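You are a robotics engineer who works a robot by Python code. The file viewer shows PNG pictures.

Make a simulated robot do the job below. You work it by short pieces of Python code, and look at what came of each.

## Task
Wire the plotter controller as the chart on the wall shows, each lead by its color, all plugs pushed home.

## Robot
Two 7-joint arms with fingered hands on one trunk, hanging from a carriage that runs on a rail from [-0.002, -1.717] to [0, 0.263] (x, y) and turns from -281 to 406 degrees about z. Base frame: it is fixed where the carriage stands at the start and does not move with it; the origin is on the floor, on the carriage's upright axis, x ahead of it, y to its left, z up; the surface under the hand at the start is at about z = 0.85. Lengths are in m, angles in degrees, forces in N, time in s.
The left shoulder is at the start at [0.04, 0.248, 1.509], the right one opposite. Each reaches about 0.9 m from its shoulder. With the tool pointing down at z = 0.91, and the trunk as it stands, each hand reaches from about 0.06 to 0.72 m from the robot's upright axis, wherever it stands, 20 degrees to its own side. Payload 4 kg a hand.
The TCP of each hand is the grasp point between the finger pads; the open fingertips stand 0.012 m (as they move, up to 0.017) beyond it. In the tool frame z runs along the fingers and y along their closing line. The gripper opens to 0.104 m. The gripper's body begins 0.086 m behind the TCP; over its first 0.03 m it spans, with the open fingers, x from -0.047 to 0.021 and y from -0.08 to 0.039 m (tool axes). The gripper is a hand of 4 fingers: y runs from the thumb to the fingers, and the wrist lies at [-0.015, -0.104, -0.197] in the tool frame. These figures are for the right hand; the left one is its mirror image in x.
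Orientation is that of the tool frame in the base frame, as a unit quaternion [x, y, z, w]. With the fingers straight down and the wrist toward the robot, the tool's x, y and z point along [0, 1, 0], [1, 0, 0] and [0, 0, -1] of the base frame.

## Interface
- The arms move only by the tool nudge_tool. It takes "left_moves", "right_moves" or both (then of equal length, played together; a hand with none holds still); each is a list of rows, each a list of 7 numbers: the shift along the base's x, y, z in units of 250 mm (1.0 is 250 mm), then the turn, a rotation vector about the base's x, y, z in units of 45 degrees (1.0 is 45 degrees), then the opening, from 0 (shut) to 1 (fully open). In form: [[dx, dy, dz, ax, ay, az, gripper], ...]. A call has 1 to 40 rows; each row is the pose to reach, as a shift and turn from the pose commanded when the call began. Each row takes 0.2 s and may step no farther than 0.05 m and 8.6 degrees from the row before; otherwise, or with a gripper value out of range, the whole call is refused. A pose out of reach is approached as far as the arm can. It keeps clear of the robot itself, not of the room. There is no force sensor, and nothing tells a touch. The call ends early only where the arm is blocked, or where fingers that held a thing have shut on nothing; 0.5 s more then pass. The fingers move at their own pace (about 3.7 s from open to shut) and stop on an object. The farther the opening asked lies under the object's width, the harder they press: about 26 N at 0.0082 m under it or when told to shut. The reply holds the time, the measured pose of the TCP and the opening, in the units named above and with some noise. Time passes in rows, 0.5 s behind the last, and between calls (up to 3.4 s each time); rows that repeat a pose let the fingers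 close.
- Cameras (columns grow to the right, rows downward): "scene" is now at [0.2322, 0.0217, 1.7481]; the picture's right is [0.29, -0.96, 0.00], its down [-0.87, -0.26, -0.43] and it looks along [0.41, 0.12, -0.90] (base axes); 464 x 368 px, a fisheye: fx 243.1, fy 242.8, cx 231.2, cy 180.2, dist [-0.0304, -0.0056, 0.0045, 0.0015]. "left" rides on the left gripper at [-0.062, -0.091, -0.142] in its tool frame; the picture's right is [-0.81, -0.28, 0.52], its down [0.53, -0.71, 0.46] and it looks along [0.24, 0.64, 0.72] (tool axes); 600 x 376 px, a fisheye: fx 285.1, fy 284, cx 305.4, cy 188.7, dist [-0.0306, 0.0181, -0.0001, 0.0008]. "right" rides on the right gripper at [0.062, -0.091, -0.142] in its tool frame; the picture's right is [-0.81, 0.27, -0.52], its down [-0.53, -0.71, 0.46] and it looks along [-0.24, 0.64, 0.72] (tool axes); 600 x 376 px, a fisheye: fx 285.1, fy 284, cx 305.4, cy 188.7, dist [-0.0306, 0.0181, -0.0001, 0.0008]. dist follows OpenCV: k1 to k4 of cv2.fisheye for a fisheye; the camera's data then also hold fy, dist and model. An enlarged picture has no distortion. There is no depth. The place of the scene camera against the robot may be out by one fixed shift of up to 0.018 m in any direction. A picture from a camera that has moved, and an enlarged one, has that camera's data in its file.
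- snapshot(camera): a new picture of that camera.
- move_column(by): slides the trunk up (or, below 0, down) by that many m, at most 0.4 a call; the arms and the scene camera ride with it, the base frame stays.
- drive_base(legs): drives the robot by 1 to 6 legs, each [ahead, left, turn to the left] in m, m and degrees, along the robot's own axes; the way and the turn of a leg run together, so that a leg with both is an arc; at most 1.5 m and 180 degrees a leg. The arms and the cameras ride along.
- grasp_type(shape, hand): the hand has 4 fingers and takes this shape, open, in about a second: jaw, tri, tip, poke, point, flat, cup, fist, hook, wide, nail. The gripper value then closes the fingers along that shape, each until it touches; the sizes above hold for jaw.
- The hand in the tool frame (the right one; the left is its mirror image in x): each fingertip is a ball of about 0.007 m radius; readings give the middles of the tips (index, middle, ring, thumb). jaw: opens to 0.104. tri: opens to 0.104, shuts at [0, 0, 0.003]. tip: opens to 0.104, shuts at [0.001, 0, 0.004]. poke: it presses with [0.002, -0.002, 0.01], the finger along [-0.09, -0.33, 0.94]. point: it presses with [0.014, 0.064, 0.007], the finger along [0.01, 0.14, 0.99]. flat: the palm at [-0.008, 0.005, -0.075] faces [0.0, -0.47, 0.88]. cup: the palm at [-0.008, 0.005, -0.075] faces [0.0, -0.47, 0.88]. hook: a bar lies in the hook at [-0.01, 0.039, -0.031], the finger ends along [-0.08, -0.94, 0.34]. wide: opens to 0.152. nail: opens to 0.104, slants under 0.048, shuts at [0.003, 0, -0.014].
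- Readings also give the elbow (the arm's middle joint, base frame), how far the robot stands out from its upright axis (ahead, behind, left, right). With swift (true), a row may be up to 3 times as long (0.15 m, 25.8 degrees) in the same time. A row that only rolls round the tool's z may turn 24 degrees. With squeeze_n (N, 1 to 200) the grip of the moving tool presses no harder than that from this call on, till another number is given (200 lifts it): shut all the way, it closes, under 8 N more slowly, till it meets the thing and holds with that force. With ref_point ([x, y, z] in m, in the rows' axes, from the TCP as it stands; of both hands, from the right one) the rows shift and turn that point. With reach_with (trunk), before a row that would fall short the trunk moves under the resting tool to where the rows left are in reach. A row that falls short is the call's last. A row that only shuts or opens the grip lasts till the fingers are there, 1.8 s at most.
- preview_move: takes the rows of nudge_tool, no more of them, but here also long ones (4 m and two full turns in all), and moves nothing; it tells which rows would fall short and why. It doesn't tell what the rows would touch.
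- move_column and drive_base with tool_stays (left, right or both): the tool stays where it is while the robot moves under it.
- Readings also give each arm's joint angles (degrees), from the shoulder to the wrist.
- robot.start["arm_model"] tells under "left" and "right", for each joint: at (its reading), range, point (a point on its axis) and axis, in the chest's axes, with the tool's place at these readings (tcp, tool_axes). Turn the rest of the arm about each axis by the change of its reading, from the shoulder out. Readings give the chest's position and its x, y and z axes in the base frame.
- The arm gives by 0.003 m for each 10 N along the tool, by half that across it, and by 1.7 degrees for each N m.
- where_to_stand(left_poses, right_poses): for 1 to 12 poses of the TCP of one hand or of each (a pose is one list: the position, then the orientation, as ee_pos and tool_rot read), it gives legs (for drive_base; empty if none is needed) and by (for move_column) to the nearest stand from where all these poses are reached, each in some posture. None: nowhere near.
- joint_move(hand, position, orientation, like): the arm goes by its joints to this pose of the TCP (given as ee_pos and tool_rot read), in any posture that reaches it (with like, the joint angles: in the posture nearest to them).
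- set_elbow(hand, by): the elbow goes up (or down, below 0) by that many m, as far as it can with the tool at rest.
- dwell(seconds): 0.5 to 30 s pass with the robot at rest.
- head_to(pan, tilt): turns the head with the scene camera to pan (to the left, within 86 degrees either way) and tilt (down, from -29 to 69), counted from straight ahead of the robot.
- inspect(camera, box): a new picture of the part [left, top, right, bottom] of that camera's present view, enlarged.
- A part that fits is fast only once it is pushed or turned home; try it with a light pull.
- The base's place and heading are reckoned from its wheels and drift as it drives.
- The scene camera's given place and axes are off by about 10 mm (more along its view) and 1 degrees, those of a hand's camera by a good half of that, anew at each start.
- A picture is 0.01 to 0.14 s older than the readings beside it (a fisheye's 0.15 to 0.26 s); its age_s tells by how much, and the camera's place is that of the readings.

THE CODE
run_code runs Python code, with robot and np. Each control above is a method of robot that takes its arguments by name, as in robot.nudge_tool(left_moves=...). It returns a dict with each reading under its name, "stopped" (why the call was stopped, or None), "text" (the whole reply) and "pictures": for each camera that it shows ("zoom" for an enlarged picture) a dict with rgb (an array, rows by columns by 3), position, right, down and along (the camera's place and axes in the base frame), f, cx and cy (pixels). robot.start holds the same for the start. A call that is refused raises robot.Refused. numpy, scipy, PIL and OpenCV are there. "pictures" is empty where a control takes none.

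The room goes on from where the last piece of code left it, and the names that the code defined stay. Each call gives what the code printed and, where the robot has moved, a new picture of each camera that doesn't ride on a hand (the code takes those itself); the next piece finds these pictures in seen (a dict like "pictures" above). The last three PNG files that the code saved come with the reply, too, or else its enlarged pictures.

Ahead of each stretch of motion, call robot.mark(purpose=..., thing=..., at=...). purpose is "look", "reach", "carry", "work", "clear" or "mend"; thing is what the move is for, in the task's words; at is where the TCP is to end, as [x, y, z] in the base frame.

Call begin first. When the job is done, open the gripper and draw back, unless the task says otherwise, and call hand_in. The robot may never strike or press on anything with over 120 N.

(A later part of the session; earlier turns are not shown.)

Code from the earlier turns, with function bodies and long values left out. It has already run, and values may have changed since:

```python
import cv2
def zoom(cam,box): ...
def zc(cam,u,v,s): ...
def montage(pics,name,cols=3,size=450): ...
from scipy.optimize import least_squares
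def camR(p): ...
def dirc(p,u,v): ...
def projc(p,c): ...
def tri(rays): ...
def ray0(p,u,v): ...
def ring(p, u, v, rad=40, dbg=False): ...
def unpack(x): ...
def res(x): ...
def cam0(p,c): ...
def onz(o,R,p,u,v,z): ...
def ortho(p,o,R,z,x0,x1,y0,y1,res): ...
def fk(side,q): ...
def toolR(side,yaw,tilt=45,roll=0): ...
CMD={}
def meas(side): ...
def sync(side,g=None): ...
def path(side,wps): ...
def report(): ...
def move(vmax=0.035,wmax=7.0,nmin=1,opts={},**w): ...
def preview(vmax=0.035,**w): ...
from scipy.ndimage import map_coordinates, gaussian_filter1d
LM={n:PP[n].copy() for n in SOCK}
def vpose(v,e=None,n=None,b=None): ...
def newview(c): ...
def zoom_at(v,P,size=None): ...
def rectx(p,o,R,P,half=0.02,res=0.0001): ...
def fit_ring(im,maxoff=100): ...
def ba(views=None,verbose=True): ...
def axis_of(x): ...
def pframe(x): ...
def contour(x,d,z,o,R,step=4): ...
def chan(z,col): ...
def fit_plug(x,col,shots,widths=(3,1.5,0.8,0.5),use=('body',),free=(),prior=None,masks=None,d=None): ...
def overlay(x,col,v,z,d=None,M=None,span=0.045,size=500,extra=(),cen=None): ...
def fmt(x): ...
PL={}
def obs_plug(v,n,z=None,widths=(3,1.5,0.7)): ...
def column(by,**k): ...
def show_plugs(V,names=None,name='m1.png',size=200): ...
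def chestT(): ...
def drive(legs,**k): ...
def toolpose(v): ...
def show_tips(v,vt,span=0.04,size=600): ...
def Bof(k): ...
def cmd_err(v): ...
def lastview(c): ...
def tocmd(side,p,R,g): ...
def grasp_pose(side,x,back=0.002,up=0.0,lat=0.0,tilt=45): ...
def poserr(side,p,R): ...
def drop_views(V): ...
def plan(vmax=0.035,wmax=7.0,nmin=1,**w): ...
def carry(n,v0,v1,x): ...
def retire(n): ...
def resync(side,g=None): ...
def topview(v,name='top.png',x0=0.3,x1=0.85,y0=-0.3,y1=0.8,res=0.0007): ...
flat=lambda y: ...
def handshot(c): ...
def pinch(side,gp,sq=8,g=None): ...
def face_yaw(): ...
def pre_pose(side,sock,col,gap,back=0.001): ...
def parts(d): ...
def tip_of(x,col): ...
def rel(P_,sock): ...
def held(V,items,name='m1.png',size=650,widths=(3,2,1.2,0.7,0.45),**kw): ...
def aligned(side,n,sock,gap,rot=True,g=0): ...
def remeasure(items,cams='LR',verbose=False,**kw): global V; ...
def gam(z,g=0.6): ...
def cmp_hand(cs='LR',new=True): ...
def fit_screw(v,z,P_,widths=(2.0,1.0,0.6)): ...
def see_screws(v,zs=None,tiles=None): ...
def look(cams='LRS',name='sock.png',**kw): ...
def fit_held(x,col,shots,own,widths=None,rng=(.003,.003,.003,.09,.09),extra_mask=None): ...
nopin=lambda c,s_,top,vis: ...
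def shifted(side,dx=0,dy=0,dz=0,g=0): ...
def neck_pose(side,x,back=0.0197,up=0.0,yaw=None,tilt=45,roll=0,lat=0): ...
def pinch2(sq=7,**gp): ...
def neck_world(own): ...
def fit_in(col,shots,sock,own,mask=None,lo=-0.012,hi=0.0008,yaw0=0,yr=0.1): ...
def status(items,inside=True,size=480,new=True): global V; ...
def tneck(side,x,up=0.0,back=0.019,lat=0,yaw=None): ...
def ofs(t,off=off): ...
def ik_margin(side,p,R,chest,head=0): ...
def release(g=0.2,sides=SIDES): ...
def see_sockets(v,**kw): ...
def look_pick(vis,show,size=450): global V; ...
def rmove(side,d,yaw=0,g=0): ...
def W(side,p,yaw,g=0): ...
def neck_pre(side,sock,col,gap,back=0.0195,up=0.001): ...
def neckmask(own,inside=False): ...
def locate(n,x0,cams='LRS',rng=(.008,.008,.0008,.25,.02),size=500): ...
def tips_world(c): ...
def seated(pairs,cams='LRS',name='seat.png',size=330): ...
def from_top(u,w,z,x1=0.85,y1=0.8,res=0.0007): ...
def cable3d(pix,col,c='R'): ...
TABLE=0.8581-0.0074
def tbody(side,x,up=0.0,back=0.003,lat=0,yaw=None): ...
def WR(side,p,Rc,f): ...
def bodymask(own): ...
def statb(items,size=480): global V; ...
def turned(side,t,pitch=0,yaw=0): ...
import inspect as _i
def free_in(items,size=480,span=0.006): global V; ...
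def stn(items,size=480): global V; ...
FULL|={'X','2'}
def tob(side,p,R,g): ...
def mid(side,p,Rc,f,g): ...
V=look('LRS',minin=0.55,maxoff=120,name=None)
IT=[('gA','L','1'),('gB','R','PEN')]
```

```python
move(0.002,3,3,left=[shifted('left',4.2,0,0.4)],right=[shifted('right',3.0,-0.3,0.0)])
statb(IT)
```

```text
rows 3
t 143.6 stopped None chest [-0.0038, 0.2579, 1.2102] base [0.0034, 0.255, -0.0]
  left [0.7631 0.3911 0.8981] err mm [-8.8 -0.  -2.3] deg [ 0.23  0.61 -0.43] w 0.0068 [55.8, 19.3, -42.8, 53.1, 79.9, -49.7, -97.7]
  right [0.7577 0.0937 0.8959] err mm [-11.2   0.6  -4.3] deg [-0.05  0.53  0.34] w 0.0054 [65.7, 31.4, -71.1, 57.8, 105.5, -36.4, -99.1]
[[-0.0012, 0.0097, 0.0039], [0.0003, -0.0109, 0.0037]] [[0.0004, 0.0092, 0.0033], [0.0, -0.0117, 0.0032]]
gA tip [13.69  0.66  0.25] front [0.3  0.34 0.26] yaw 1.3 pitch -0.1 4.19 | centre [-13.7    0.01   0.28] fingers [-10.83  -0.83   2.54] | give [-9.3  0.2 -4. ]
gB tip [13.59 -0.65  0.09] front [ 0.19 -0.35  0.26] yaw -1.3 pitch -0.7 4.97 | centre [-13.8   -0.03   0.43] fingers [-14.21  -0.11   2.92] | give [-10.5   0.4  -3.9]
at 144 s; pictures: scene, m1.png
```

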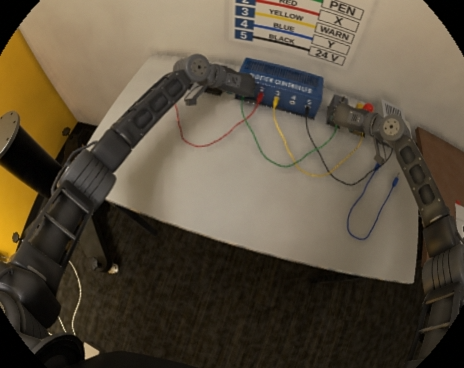

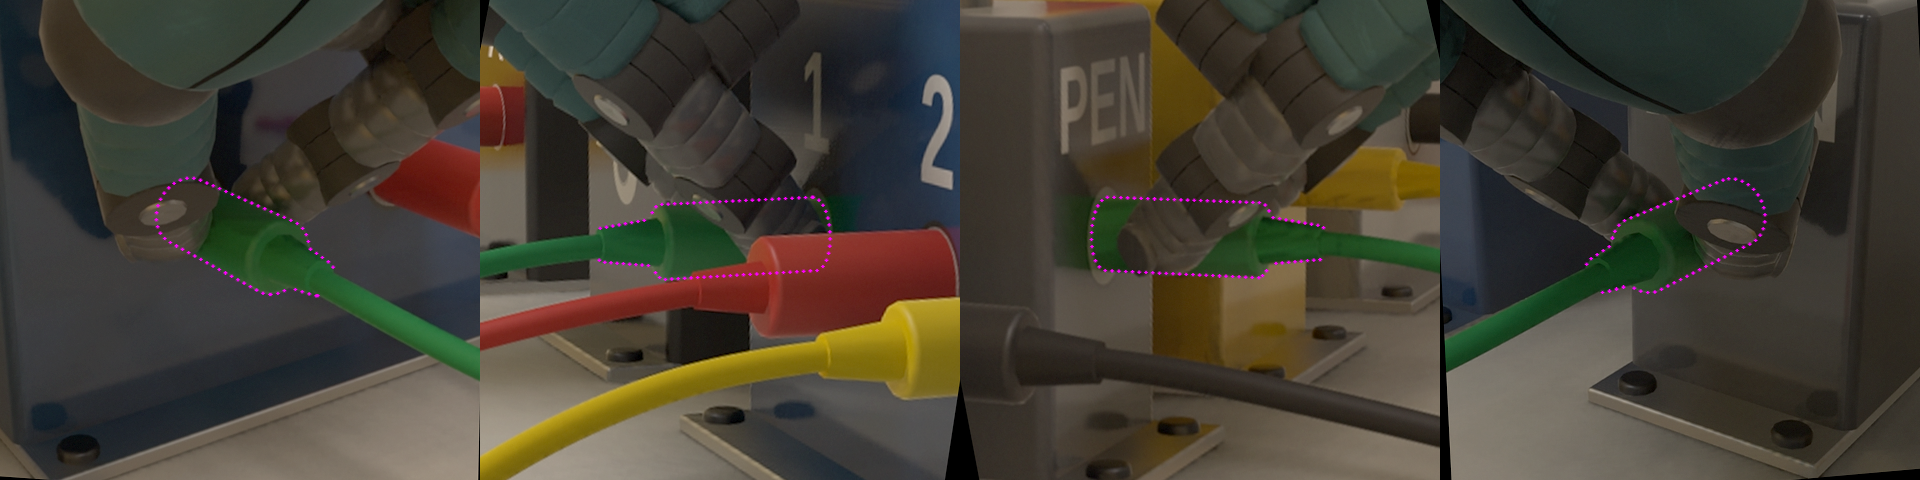

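```python
robot.mark(purpose='work',thing='light pull on the green plugs in 1 and PEN',at=list(map(float,CMD['left'][0]-[0.0105,0,0.004])))
move(0.005,3,3,left=[shifted('left',-10.4,-0.5,-3.9)],right=[shifted('right',-11.0,0.8,-4.8)])
statb(IT);FULL|={'1','PEN'}
V['S']=look('S',minin=0.55,maxoff=120,name=None)['S'];ba(verbose=False);topview(V['S'])
```

```text
rows 3
t 144.6 stopped None chest [0.0002, 0.2583, 1.2098] base [0.0034, 0.255, -0.0]
  left [0.7612 0.3913 0.8972] err mm [-0.3  0.7  0.7] deg [ 0.15 -0.   -0.2 ] w 0.0066 [54.2, 20.6, -42.8, 56.2, 79.1, -49.0, -96.2]
  right [0.7552 0.0923 0.8958] err mm [-2.7 -1.7  0.4] deg [-0.12 -0.08  0.17] w 0.0053 [64.9, 33.0, -71.4, 60.7, 104.4, -34.9, -97.6]
[[-0.0013, 0.01, 0.0038], [0.0022, -0.012, 0.0025]] [[0.0012, 0.0089, 0.0045], [-0.0018, -0.0115, 0.0016]]
gA tip [13.66  0.41  0.49] front [0.26 0.4  0.38] yaw 0.0 pitch 0.5 4.49 | centre [-13.74   0.39   0.26] fingers [-12.58  -0.01   3.05] | give [-0.9  1.1 -0.7]
gB tip [13.58 -0.31  0.19] front [ 0.18 -0.41  0.25] yaw 0.4 pitch -0.3 5.06 | centre [-13.82  -0.52   0.32] fingers [-15.84  -0.69   2.6 ] | give [-1.4 -1.   0. ]
at 145 s; pictures: scene, m1.png, top.png
```

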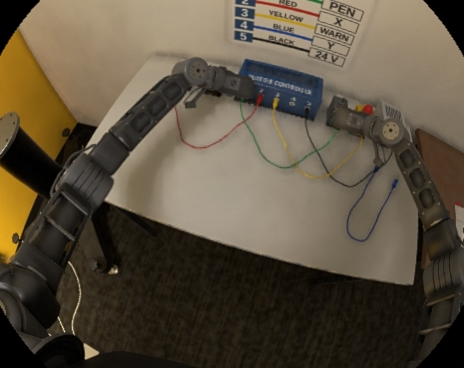

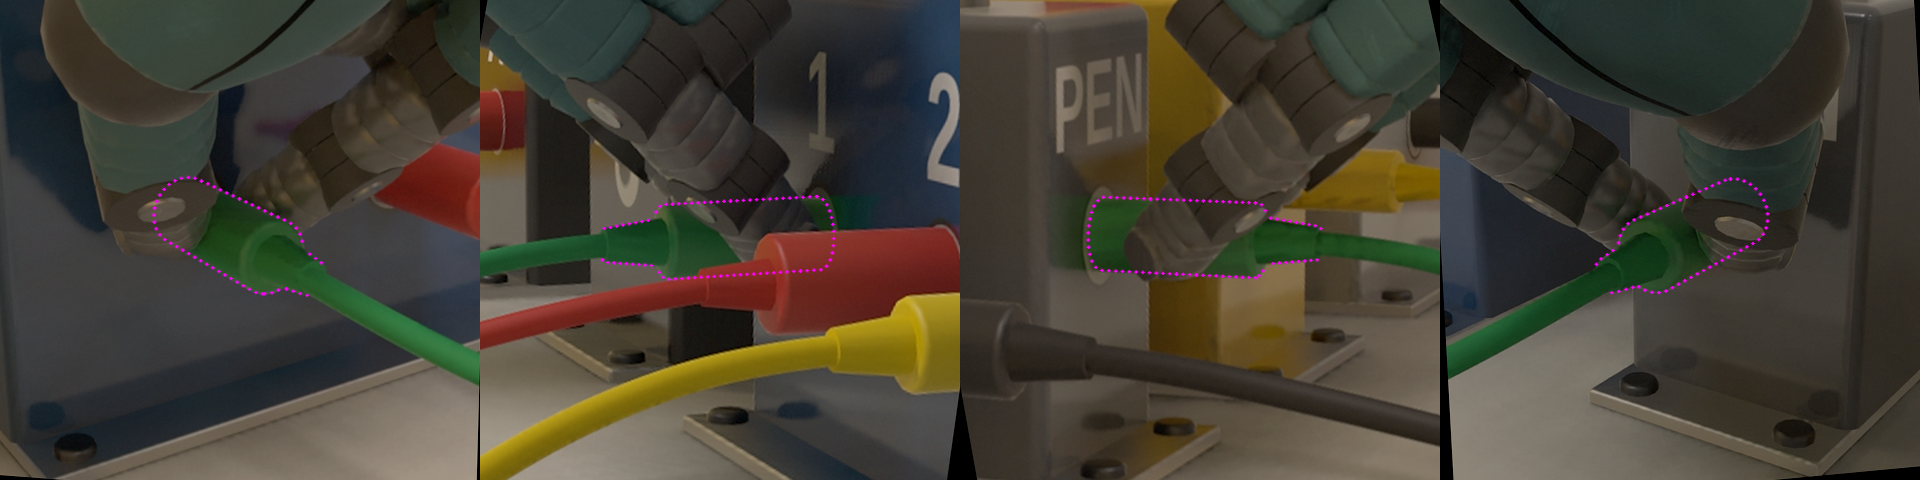

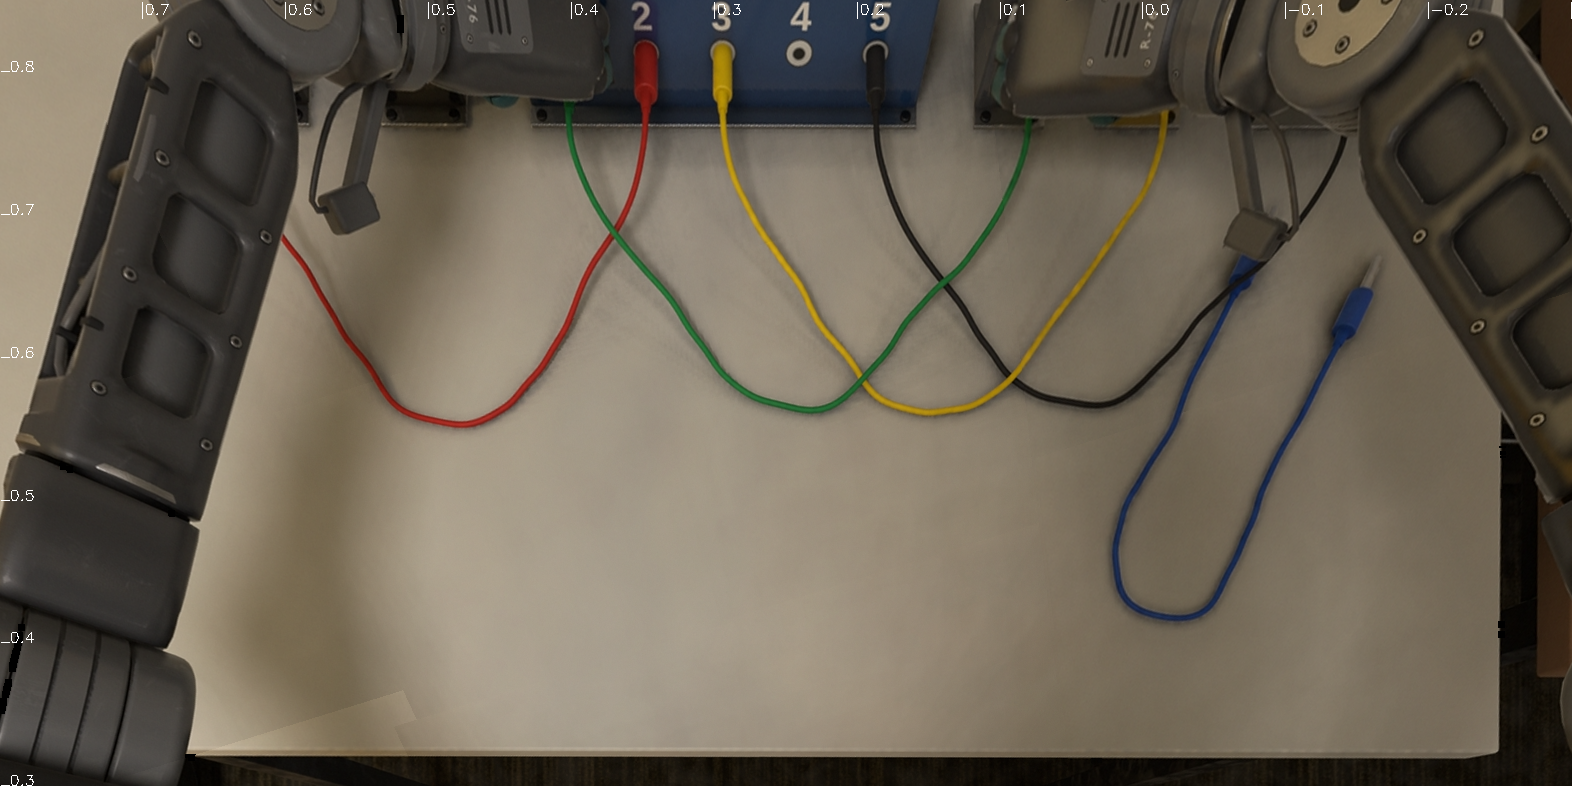

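```python
for n in ('bA','bB'): PL[n][:3]=LM[n]
DY=0.125
RL=toolR('left',-25.6,45,-3);RR=toolR('right',-25.6,45,3)
EL=tob('left',[0.576,0.003+DY,0.92],RL,0.25);ER=tob('right',[0.622,-0.142+DY,0.915],RR,0.25)
wl=[mid('left',[0.738,0.392,0.922],EL[1],0.0,0.25),mid('left',[0.68,0.33,0.955],EL[1],0.3,0.25),EL]
wr=[mid('right',[0.732,0.092,0.922],ER[1],0.0,0.25),mid('right',[0.69,0.065,0.945],ER[1],0.3,0.25),ER]
t=robot.preview_move(**plan(0.036,6,left=wl,right=wr))['text'];print(t)
# reach check for the later poses, as seen from the shifted stand
gl=tbody('left',PL['bA'],up=-0.002,back=0.003);gr=tbody('right',PL['bB'],up=-0.002,back=0.003);o_=np.array([0,DY,0])
preview(0.06,left=[EL,tob('left',gl[0]+o_,RL,0.2)],right=[ER,tob('right',gr[0]+o_+[-0.01,-0.035,0.03],RR,0.2)])
preview(0.06,left=[wl[0],tob('left',LM['Y']+o_+[-0.006,0,0.008],toolR('left',-8,42,-3),0.2)],right=[wr[0],tob('right',LM['4']+o_+[-0.006,0,0.008],toolR('right',6,42,3),0.2)])
```

```text
every row is in reach
left fingertips at the last pose, as now bent (base frame): [[0.573, 0.117, 0.917], [0.546, 0.146, 0.967], [0.553, 0.146, 0.985], [0.584, 0.135, 0.919]]
right fingertips at the last pose, as now bent (base frame): [[0.627, -0.011, 0.91], [0.587, -0.007, 0.962], [0.591, -0.012, 0.978], [0.618, -0.03, 0.914]]
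every row is in reach
left fingertips at the last pose, as now bent (base frame): [[0.655, 0.045, 0.855], [0.628, 0.074, 0.905], [0.635, 0.074, 0.923], [0.666, 0.063, 0.858]]
right fingertips at the last pose, as now bent (base frame): [[0.618, -0.045, 0.884], [0.578, -0.041, 0.936], [0.582, -0.047, 0.952], [0.609, -0.065, 0.887]]
left hand would fall short: row 11, 12 (row 11: the arm is stretched; short by 0.013 m and 0.0 degrees; the last pose is in reach with the trunk moved by -0.1 m; with reach_with the robot looks for a place from which the rows are in reach)
left fingertips at the last pose, as now bent (base frame): [[0.77, 0.617, 0.896], [0.739, 0.636, 0.947], [0.746, 0.638, 0.965], [0.776, 0.638, 0.898]]
right fingertips at the last pose, as now bent (base frame): [[0.77, 0.377, 0.894], [0.736, 0.36, 0.948], [0.743, 0.358, 0.963], [0.772, 0.356, 0.897]]
at 145 s; pictures: scene
```

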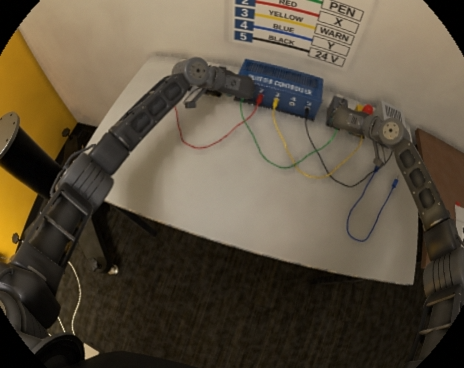

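```python
for DY in (0.07,0.085,0.10):
    o_=np.array([0,DY,0]);print('DY',DY)
    print(robot.preview_move(**plan(0.06,left=[EL,tob('left',gl[0]+o_+[0.004,-0.004,0],RL,0.2)],right=[ER,tob('right',gr[0]+o_+[-0.01,-0.035,0.03],RR,0.2)]))['text'].split('\n')[0])
    for yw,ti in ((-8,42),(-5,45)):
        print(robot.preview_move(**plan(0.06,left=[wl[0],tob('left',LM['Y']+o_+[-0.006,0,0.008],toolR('left',yw,ti,-3),0.2)],right=[wr[0],tob('right',LM['4']+o_+[-0.006,0,0.008],toolR('right',-yw,ti,3),0.2)]))['text'].split('\nleft fingertips')[0])
```

```text
DY 0.07
left hand would fall short: row 13, 14 (row 13: joint 2 at its end (1 is at the shoulder); short by 0.003 m and 0.0 degrees; the last pose is in reach with the trunk moved by -0.25 m; with reach_with the robot looks for a place from which the rows are in reach)
every row is in reach
every row is in reach
DY 0.085
left hand would fall short: row 14 (row 14: joint 2 at its end (1 is at the shoulder); short by 0.003 m and 0.0 degrees; the last pose is in reach with the trunk moved by -0.25 m; with reach_with the robot looks for a place from which the rows are in reach)
every row is in reach
every row is in reach
DY 0.1
every row is in reach
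left hand would fall short: row 12 (row 12: the arm is stretched; short by 0.009 m and 0.0 degrees; the last pose is in reach with the trunk moved by -0.05 m; with reach_with the robot looks for a place from which the rows are in reach)
every row is in reach
at 145 s; pictures: scene
```

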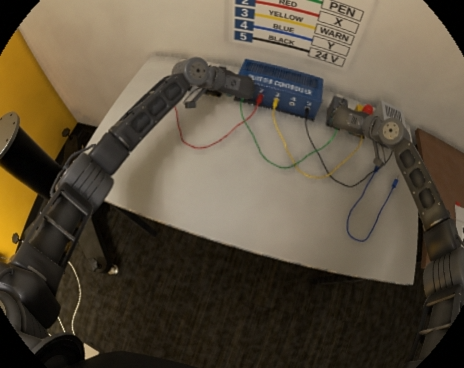

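```python
move(0.005,3,1,left=[shifted('left',-2,0,-0.7)],right=[shifted('right',-2,0,-0.7)])
statb(IT)
ok=all(rel(PL[n][:3],s_)[0]>-14.4 for n,o,s_ in IT);print(ok)
if ok:
    DY=0.15
    EL=tob('left',[0.576,0.003+DY,0.92],RL,0.25);ER=tob('right',[0.622,-0.142+DY,0.915],RR,0.25)
    wl=[mid('left',[0.738,0.392,0.922],EL[1],0.0,0.25),mid('left',[0.68,0.335,0.955],EL[1],0.3,0.25),EL]
    wr=[mid('right',[0.732,0.092,0.922],ER[1],0.0,0.25),mid('right',[0.69,0.07,0.945],ER[1],0.3,0.25),ER]
    robot.mark(purpose='clear',thing='green plugs',at=[0.738,0.392,0.922])
    release(0.22)
    robot.mark(purpose='reach',thing='plugs of the blue lead',at=[0.622,-0.142,0.915])
    move(0.036,6,left=wl,right=wr)
    drive([[0,-DY,0]])
```

```text
rows 1
t 145.3 stopped None chest [0.0013, 0.2578, 1.2095] base [0.0034, 0.255, -0.0]
  left [0.7599 0.3922 0.8959] err mm [0.4 1.5 0.1] deg [ 0.08 -0.01 -0.35] w 0.0057 [53.8, 20.9, -42.8, 56.9, 78.9, -48.9, -95.9]
  right [0.7547 0.092  0.8956] err mm [-1.2 -2.   0.9] deg [-0.08 -0.04  0.07] w 0.0053 [64.7, 33.2, -71.5, 61.2, 104.2, -34.6, -97.3]
[[-0.0004, 0.0104, 0.0044], [0.0031, -0.0122, 0.0028]] [[0.0014, 0.0099, 0.0045], [-0.0031, -0.011, 0.0019]]
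Traceback (most recent call last):
  File "code36", line 16, in look
    v=newview(c);see_sockets(v,tiles=tiles,**kw);VIEWS.append(v);out[c]=v
                 ~~~~~~~~~~~^^^^^^^^^^^^^^^^^^^^
  File "code56", line 6, in see_sockets
    _see(v,**kw)
    ~~~~^^^^^^^^
  File "code12", line 26, in see_sockets
    im=rectx(z,o,R,LM[n],half); f=fit_ring(im,maxoff)
                                  ~~~~~~~~^^^^^^^^^^^
  File "code12", line 10, in fit_ring
    an=np.linspace(0,2*np.pi,120,endpoint=False); rs=np.arange(RR-12,RR+12,0.5)
                                                               ~~^~~
TypeError: unsupported operand type(s) for -: 'scipy.spatial.transform._rotation.Rotation' and 'int'
at 145 s; pictures: scene, 3676_zoom.png
```

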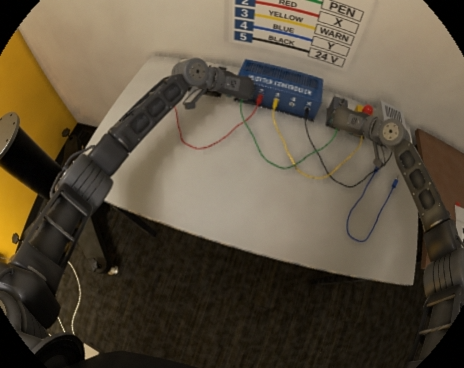

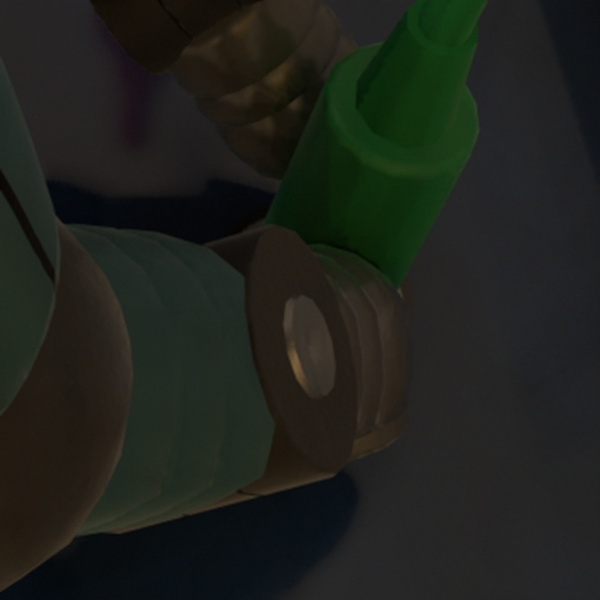

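```python
import linecache,re
RbL,RbR=RL,RR
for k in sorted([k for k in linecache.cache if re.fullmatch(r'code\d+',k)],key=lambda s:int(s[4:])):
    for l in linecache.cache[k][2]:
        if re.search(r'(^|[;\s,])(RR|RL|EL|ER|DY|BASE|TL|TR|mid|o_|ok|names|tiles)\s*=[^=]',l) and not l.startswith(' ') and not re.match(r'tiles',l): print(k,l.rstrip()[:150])
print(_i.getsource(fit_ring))
g_=set()
for n,f in list(globals().items()):
    if _i.isfunction(f) and f.__code__.co_filename.startswith('code'):
        def nm(c):
            s=set(c.co_names)
            for k in c.co_consts:
                if hasattr(k,'co_names'): s|=nm(k)
            return s
        g_|={a for a in nm(f.__code__) if a in globals() and not callable(globals()[a]) and not _i.ismodule(globals()[a])}
print(sorted(g_))
```

```text
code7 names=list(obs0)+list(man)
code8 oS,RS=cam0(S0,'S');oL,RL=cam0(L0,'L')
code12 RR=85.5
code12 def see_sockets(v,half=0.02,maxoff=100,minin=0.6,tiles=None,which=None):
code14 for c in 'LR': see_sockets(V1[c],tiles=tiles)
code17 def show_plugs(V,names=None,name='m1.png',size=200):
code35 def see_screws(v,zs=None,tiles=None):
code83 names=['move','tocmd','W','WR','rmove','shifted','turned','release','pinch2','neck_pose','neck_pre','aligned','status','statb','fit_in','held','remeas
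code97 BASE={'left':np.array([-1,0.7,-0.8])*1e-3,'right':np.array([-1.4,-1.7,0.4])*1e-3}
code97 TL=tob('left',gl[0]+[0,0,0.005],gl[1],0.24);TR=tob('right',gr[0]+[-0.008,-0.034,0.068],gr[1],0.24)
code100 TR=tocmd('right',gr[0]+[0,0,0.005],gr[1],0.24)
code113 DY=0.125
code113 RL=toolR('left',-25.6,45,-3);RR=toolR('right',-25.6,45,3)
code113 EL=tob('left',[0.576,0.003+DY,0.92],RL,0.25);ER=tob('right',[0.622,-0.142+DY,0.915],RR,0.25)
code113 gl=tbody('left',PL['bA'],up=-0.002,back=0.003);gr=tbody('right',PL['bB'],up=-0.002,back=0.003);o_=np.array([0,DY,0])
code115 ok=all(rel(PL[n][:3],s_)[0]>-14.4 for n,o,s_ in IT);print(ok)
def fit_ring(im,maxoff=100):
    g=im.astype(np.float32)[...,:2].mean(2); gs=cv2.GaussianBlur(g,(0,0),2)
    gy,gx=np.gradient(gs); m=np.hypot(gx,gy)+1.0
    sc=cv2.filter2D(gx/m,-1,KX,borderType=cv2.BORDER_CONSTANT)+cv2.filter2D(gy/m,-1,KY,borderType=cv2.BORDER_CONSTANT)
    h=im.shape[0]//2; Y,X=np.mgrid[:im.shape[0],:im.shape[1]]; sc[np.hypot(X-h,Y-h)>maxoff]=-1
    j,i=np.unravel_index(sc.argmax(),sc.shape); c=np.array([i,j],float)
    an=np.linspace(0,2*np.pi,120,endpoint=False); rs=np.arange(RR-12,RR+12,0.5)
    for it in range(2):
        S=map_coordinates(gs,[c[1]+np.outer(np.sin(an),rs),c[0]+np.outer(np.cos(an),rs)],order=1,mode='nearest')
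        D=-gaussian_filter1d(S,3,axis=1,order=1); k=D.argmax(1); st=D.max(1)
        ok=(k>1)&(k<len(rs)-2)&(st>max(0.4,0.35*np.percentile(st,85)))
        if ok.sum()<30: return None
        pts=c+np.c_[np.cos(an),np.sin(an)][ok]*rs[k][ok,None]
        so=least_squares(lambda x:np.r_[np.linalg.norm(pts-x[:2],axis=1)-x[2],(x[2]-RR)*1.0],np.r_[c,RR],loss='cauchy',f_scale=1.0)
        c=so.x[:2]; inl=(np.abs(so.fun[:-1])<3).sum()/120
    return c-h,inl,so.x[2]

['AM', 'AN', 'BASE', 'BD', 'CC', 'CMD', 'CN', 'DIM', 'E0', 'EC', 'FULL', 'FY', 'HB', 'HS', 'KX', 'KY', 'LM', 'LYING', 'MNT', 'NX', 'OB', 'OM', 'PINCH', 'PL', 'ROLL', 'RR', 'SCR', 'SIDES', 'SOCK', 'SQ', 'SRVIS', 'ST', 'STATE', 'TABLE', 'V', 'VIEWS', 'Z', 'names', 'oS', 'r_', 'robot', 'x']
at 145 s; pictures: none, as the robot has not moved
```

```python
RR=85.5
statb(IT)
ok=all(rel(PL[n][:3],s_)[0]>-14.4 for n,o,s_ in IT);print(ok)
if ok:
    DY=0.15
    EL=tob('left',[0.576,0.003+DY,0.92],RbL,0.25);ER=tob('right',[0.622,-0.142+DY,0.915],RbR,0.25)
    wl=[mid('left',[0.738,0.392,0.922],EL[1],0.0,0.25),mid('left',[0.68,0.335,0.955],EL[1],0.3,0.25),EL]
    wr=[mid('right',[0.732,0.092,0.922],ER[1],0.0,0.25),mid('right',[0.69,0.07,0.945],ER[1],0.3,0.25),ER]
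    robot.mark(purpose='clear',thing='green plugs',at=[0.738,0.392,0.922])
    release(0.22)
    robot.mark(purpose='reach',thing='plugs of the blue lead',at=[0.622,-0.142,0.915])
    move(0.036,6,left=wl,right=wr)
    drive([[0,-DY,0]])
```

```text
[[-0.0004, 0.0104, 0.0044], [0.0031, -0.0122, 0.0028]] [[0.0014, 0.0099, 0.0045], [-0.0031, -0.011, 0.0019]]
gA tip [13.66  0.27  0.4 ] front [0.26 0.42 0.28] yaw -0.6 pitch 0.5 4.54 | centre [-13.74   0.58   0.16] fingers [-12.8   -0.03   3.24] | give [-0.1  1.1 -0.1]
gB tip [13.53 -0.14  0.08] front [ 0.14 -0.43  0.22] yaw 1.2 pitch -0.6 5.0 | centre [-13.86  -0.73   0.37] fingers [-16.05  -0.45   2.85] | give [-0.1 -1.5  0.6]
True
[[[-0.0004, 0.019, 0.004], [0.0012, -0.0201, 0.0025]], [[0.0, 0.019, 0.0045], [0.0003, -0.0209, 0.0033]]] None
rows 10
t 149.3 stopped None chest [-0.0005, 0.2581, 1.2099] base [0.0034, 0.255, -0.0]
  left [0.577  0.1507 0.92  ] err mm [ 0.3 -0.6 -0.8] deg [-0.14 -0.03 -0.09] w 0.026 [46.6, 16.1, -55.5, 88.1, 69.4, -49.3, -82.8]
  right [0.622  0.0059 0.9141] err mm [-1.1 -2.8 -0.5] deg [0.04 0.22 0.25] w 0.026 [57.0, 62.6, -74.2, 108.3, 34.2, -31.6, -10.9]
t 151.1 stopped None chest [-0.0006, 0.1083, 1.2087] base [-0.0001, 0.1116, 0.0]
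  left [0.5768 0.0009 0.9196] err mm [ 0.3 -0.5 -1.2] deg [-0.21  0.13 -0.11] w 0.026 [46.6, 16.2, -55.4, 88.1, 69.5, -49.3, -82.8]
  right [ 0.6224 -0.1448  0.9144] err mm [-0.5 -3.6 -0.2] deg [0.03 0.33 0.35] w 0.026 [57.0, 62.7, -74.3, 108.3, 34.3, -31.6, -11.0]
at 151 s; pictures: scene, m1.png
```

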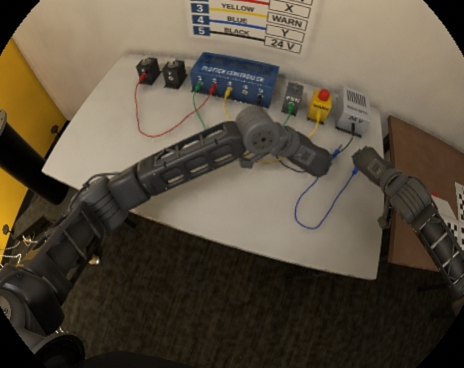

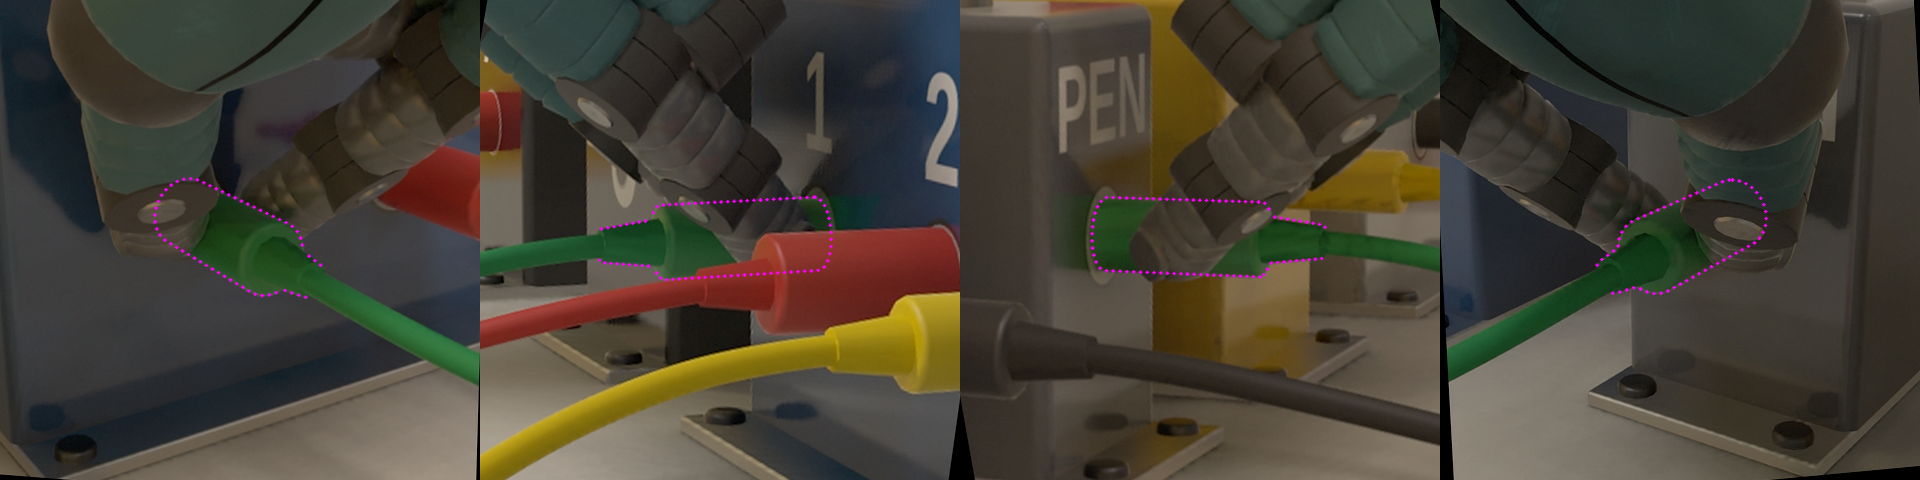

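```python
V=look('LRS',minin=0.55,maxoff=120,name='sock.png');ba(verbose=False)
show_plugs(V,['bA','bB'],size=300)
for c in 'LRS': print(c,list(V[c]['obs']),[n for n in ('bA','bB') if obs_plug(V[c],n) is not None])
ba(verbose=False)
tl_=[]
for c in 'LRS':
    v=V[c];cen=PL['bA'][:3]+[-0.01,0,0];z=zoom_at(v,cen,max(44,0.25*285/np.linalg.norm(cen-v['o'])));v['zb']=z
    tl_.append(overlay(PL['bA'],'b',v,z,span=0.09,size=660,cen=cen))
montage(tl_,'m2.png',3,660);show_plugs(V,['bA','bB'],size=300)
print(Bof(V['L']['base'])[1],[np.round(cmd_err(V[c])[0]*1e3,1) for c in 'LR'],LM['bA'],LM['bB'])
```

```text
L ['sWARNr', 's24l'] ['bA', 'bB']
R ['4', 's3r', 'sPENl', 'sWARNl', 'sWARNr'] ['bA', 'bB']
S ['Y', '4', 'sXl', 'sXr', 'sYl', 'sYr', 's3l', 's3r', 'sPENl', 'sPENr', 'sWARNl', 'sWARNr', 's24l', 's24r'] ['bA']
[-0.0003  0.0002  0.    ] [array([-1. , -0.5, -1.4]), array([-0.4, -2. ,  0.5])] [ 0.6622 -0.0714  0.858 ] [ 0.6277 -0.1437  0.8579]
at 151 s; pictures: sock.png, m2.png, m1.png
```

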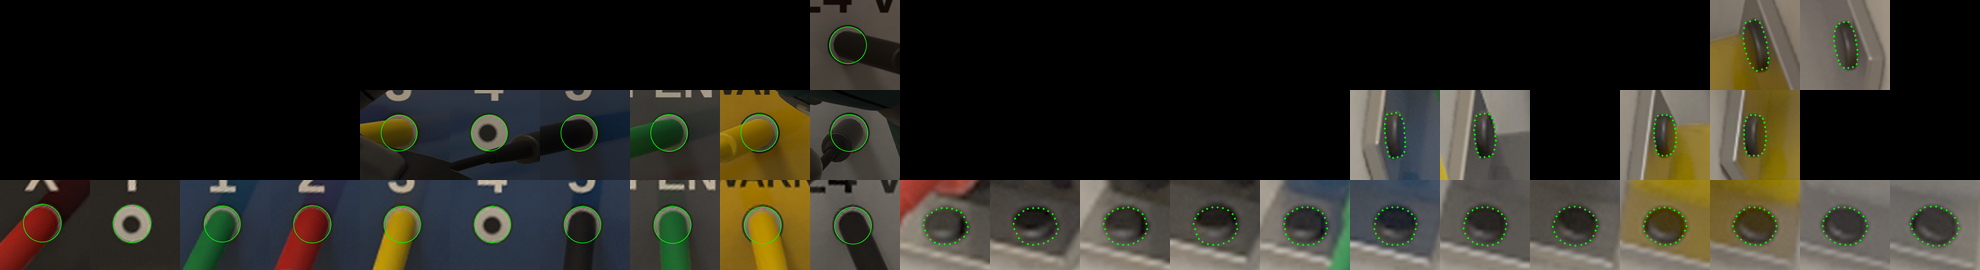

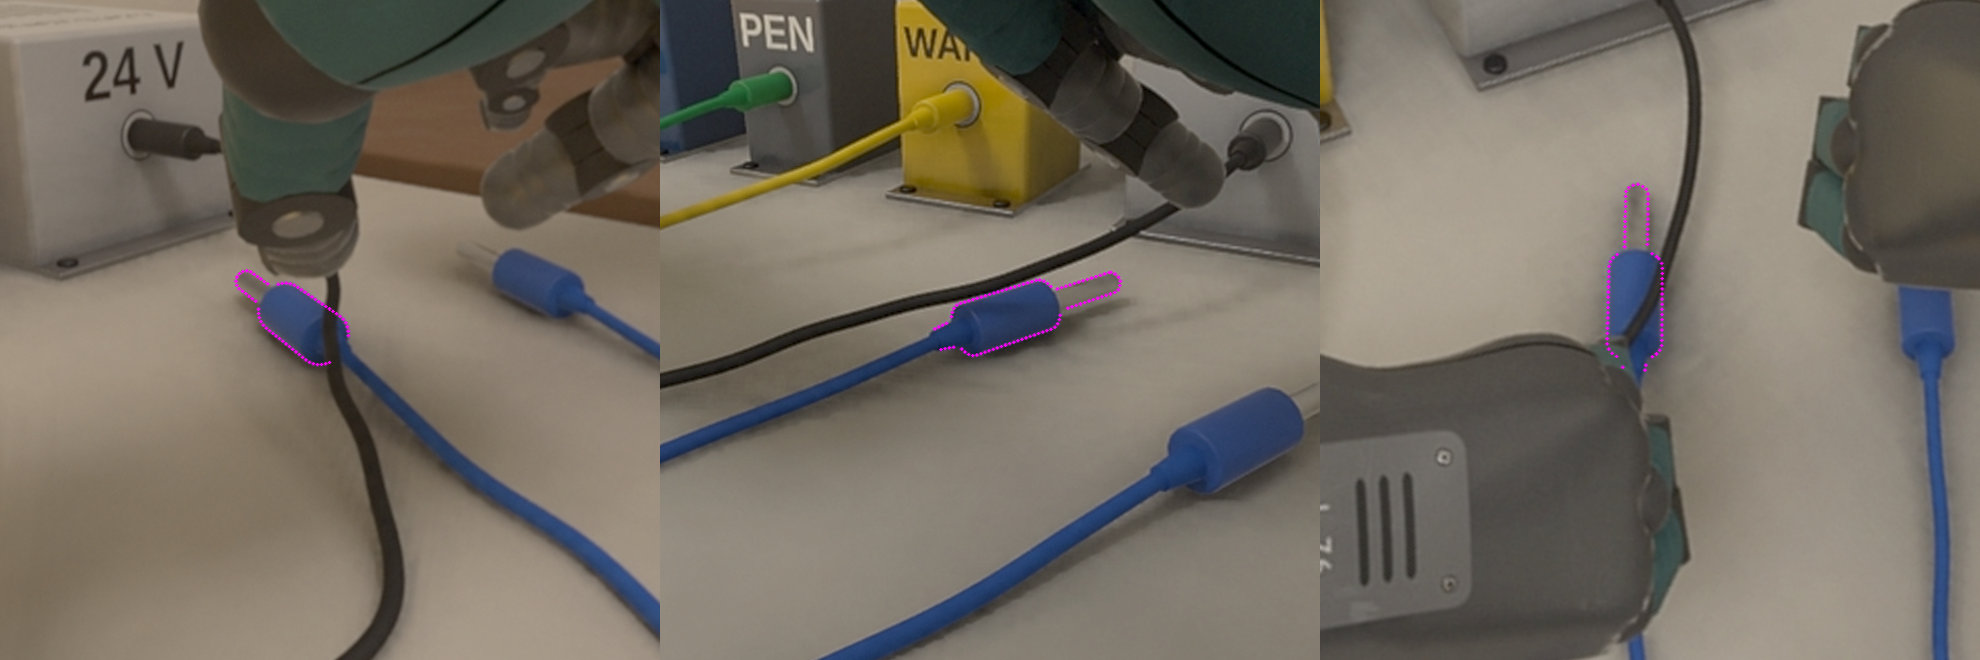

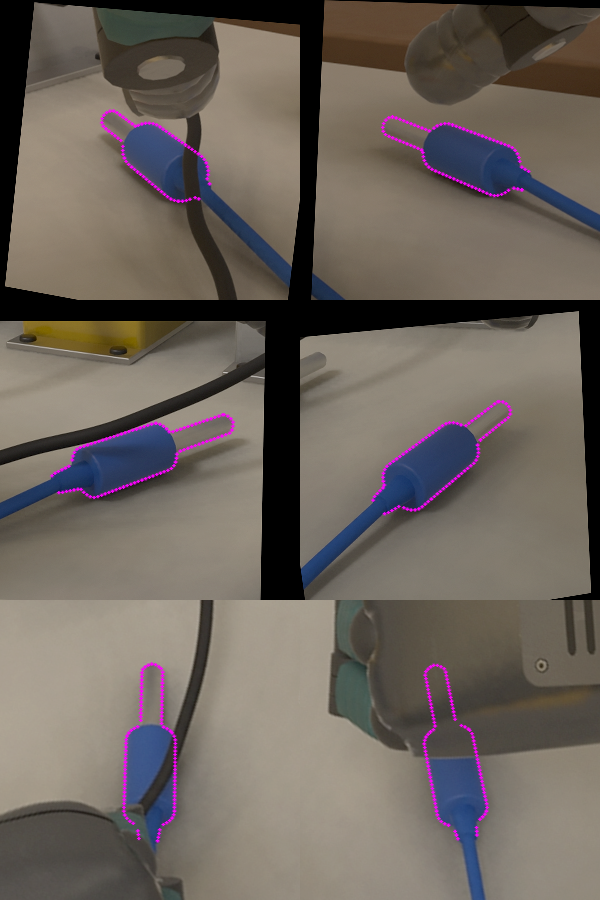

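```python
from scipy.interpolate import CubicSpline
xa=PL['bA'];axA=axis_of(np.r_[xa[:4],0]);ltA=np.array([-axA[1],axA[0],0]);cA=np.r_[xa[:2],TABLE]
def PA(s,l,h): return cA+np.multiply.outer(np.asarray(s,float),axA)*1e-3+np.multiply.outer(np.asarray(l,float),ltA)*1e-3+np.multiply.outer(np.asarray(h,float),[0,0,1e-3])
zz={};dk={}
for c in 'LR':
    v=V[c];cen=PA(-45,5,5);zz[c]=zoom_at(v,cen,0.23*285/np.linalg.norm(cen-v['o']))
kn=np.array([-110,-90,-65,-40,-15,10.]);ss=np.linspace(-110,10,60)
def fitcab(kind,l0,h0,kn,ss):
    im={}
    for c in 'LR':
        a=zz[c]['rgb'].astype(np.float32)
        m=(a.max(2)<62) if kind=='k' else (a[...,2]-a[...,0]>25)
        im[c]=cv2.distanceTransform((~m).astype(np.uint8),cv2.DIST_L2,3)-cv2.distanceTransform(m.astype(np.uint8),cv2.DIST_L2,3)
        im[c]=cv2.GaussianBlur(im[c],(0,0),1.5)+12
    def pts(y): return PA(ss,CubicSpline(kn,y[:len(kn)])(ss),CubicSpline(kn,y[len(kn):])(ss))
    def res(y):
        out=[]
        for c in 'LR':
            o,R=vpose(V[c]);uv=projc(zz[c],(pts(y)-o)@R);out.append(map_coordinates(im[c],[uv[:,1],uv[:,0]],order=1,mode='nearest'))
        return np.concatenate(out)
    so=least_squares(res,np.r_[l0,h0].astype(float),diff_step=None,jac='3-point',x_scale=1.0,method='trf') if False else None
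    from scipy.optimize import minimize
    so=minimize(lambda y:np.sum(res(y)),np.r_[l0,h0].astype(float),method='Powell',bounds=[(a-10,a+10) for a in np.r_[l0,h0]])
    print(kind,'s',kn,'l',np.round(so.x[:len(kn)],1),'h',np.round(so.x[len(kn):],1));return pts(so.x)
Pk=fitcab('k',[40,26,16,8,-3,-12],[2,2,4,10,18,24],kn,ss)
Pb=fitcab('b',[-3,-2,0,0],[2,2,4,7],np.array([-120,-90,-60,-28.]),np.linspace(-120,-28,40))
tl_=[]
for c in 'LR':
    im=zz[c]['rgb'].copy();o,R=vpose(V[c])
    for P_,col in ((Pk,(255,0,255)),(Pb,(255,255,0))):
        for u in projc(zz[c],(P_-o)@R): cv2.circle(im,(int(round(u[0])),int(round(u[1]))),1,col,-1)
    tl_.append(im)
montage(tl_,'m2.png',2,800)
```

```text
k s [-110.  -90.  -65.  -40.  -15.   10.] l [32.2 25.5 14.8 11.8 -1.7 -9. ] h [ 2.8  5.4 11.9 13.9 19.5 25. ]
b s [-120.  -90.  -60.  -28.] l [-3.1 -0.  -0.1 -0.5] h [2.  2.1 3.6 6.9]
at 151 s; pictures: m2.png
```

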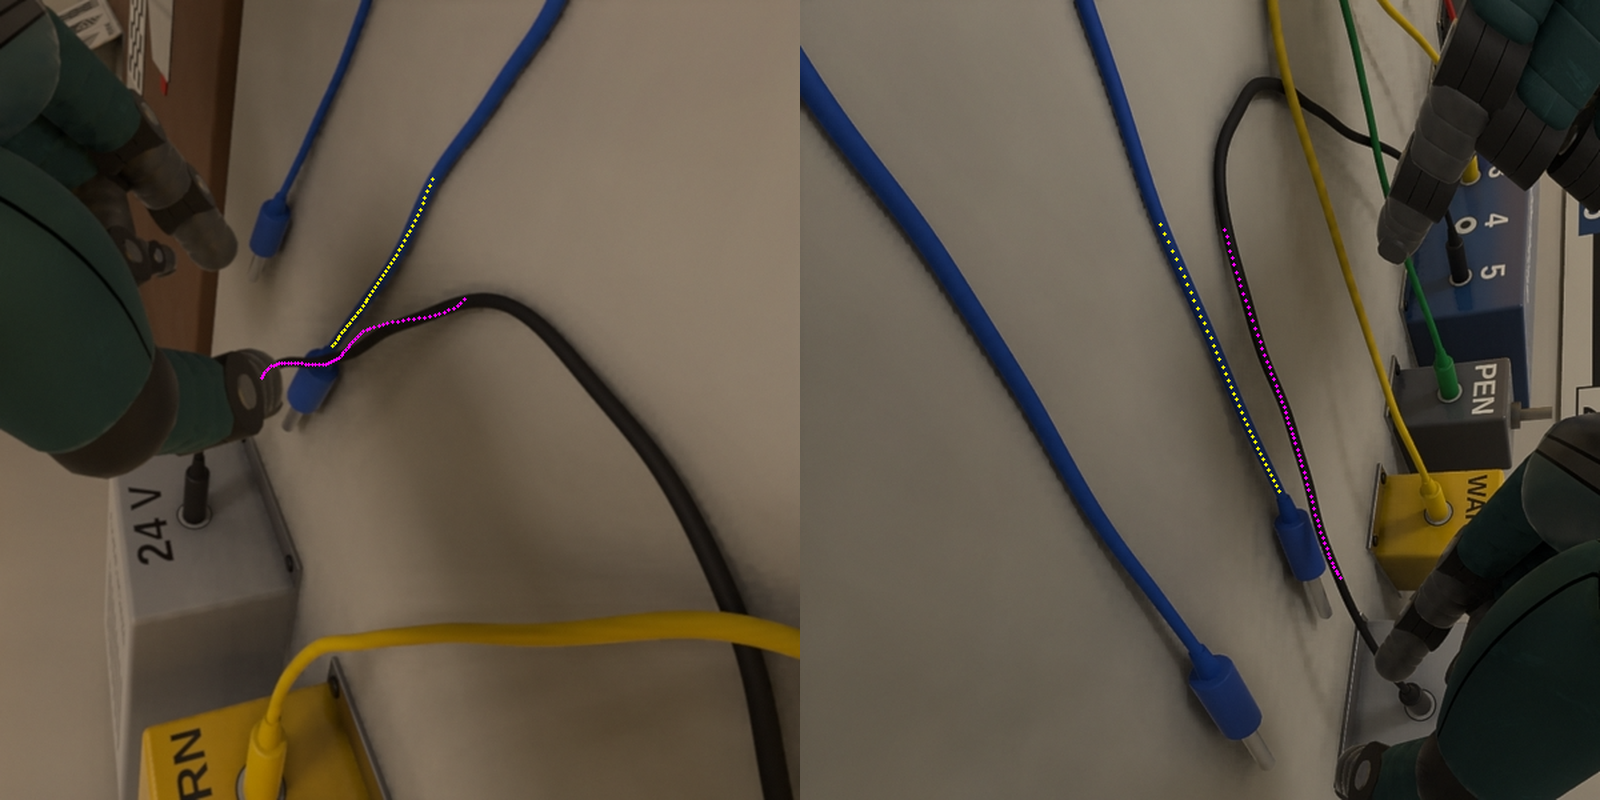

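```python
gr=tbody('right',PL['bB'],up=-0.0015,back=0.005)
robot.mark(purpose='reach',thing='free plug of the blue lead',at=list(map(float,gr[0])))
move(0.02,6,3,right=[tocmd('right',gr[0]+[0,0,0.005],gr[1],0.26)])
look_pick([('R','bA'),('L','bA'),('R','bB')],['bA','bB'],size=400)
gr=tbody('right',PL['bB'],up=-0.0015,back=0.005);poserr('right',*gr)
e_=toolpose(V['R'])[0]-gr[0]
if np.linalg.norm(e_[:2])<0.004:
    pinch2(7,right=gr)
    V=look('LR',minin=0.55,maxoff=120,name=None);ba(verbose=False)
    show_plugs(V,['bA','bB'],name='m2.png',size=400)
    for c in 'LR': obs_plug(V[c],'bA')
    ba(verbose=False);show_plugs(V,['bA','bB'],name='m2.png',size=400)
    poserr('right',*gr);print(neck_world('R'),PL['bB'])
```

```text
rows 3
t 152.7 stopped None chest [0.0005, 0.1065, 1.209] base [-0.0001, 0.1113, 0.0]
  left [ 0.576  -0.0007  0.9202] err mm [-0.5 -2.1 -0.6] deg [-0.14 -0.03 -0.08] w 0.026 [46.6, 16.2, -55.4, 88.1, 69.5, -49.3, -82.8]
  right [ 0.6232 -0.1414  0.8644] err mm [ 1.  -3.4  0.9] deg [0.07 0.56 0.44] w 0.0272 [50.8, 59.3, -73.5, 103.9, 25.9, -28.1, -7.1]
R bA seen
L bA seen
R bB seen
right actual - wanted mm [1.  0.4 4.4] deg [0.13 0.26 0.08]
t 154.7 stopped None chest [0.0007, 0.1064, 1.209] base [-0.0001, 0.1113, 0.0]
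  left [ 0.5763 -0.0008  0.9203] err mm [-0.2 -2.2 -0.5] deg [-0.14 -0.03 -0.08] w 0.026 [46.6, 16.2, -55.4, 88.1, 69.5, -49.3, -82.8]
  right [ 0.62   -0.1421  0.8604] err mm [-1.2 -3.6  1.4] deg [-0.09 -0.01  0.45] w 0.0134 [49.5, 59.3, -72.7, 104.1, 23.5, -27.9, -6.0]
[[0.0012, 0.0114, 0.0027], [-0.0089, -0.0039, -0.0512], [-0.0249, -0.0063, -0.0584], [-0.0016, -0.0131, 0.0018]]
right actual - wanted mm [1.  0.3 1.5] deg [-0.25 -0.56  0.23]
[ 0.6234 -0.1423  0.859 ] [ 0.6276 -0.1437  0.8581 -0.4461  0.    ]
at 155 s; pictures: scene, m1.png, m2.png
```

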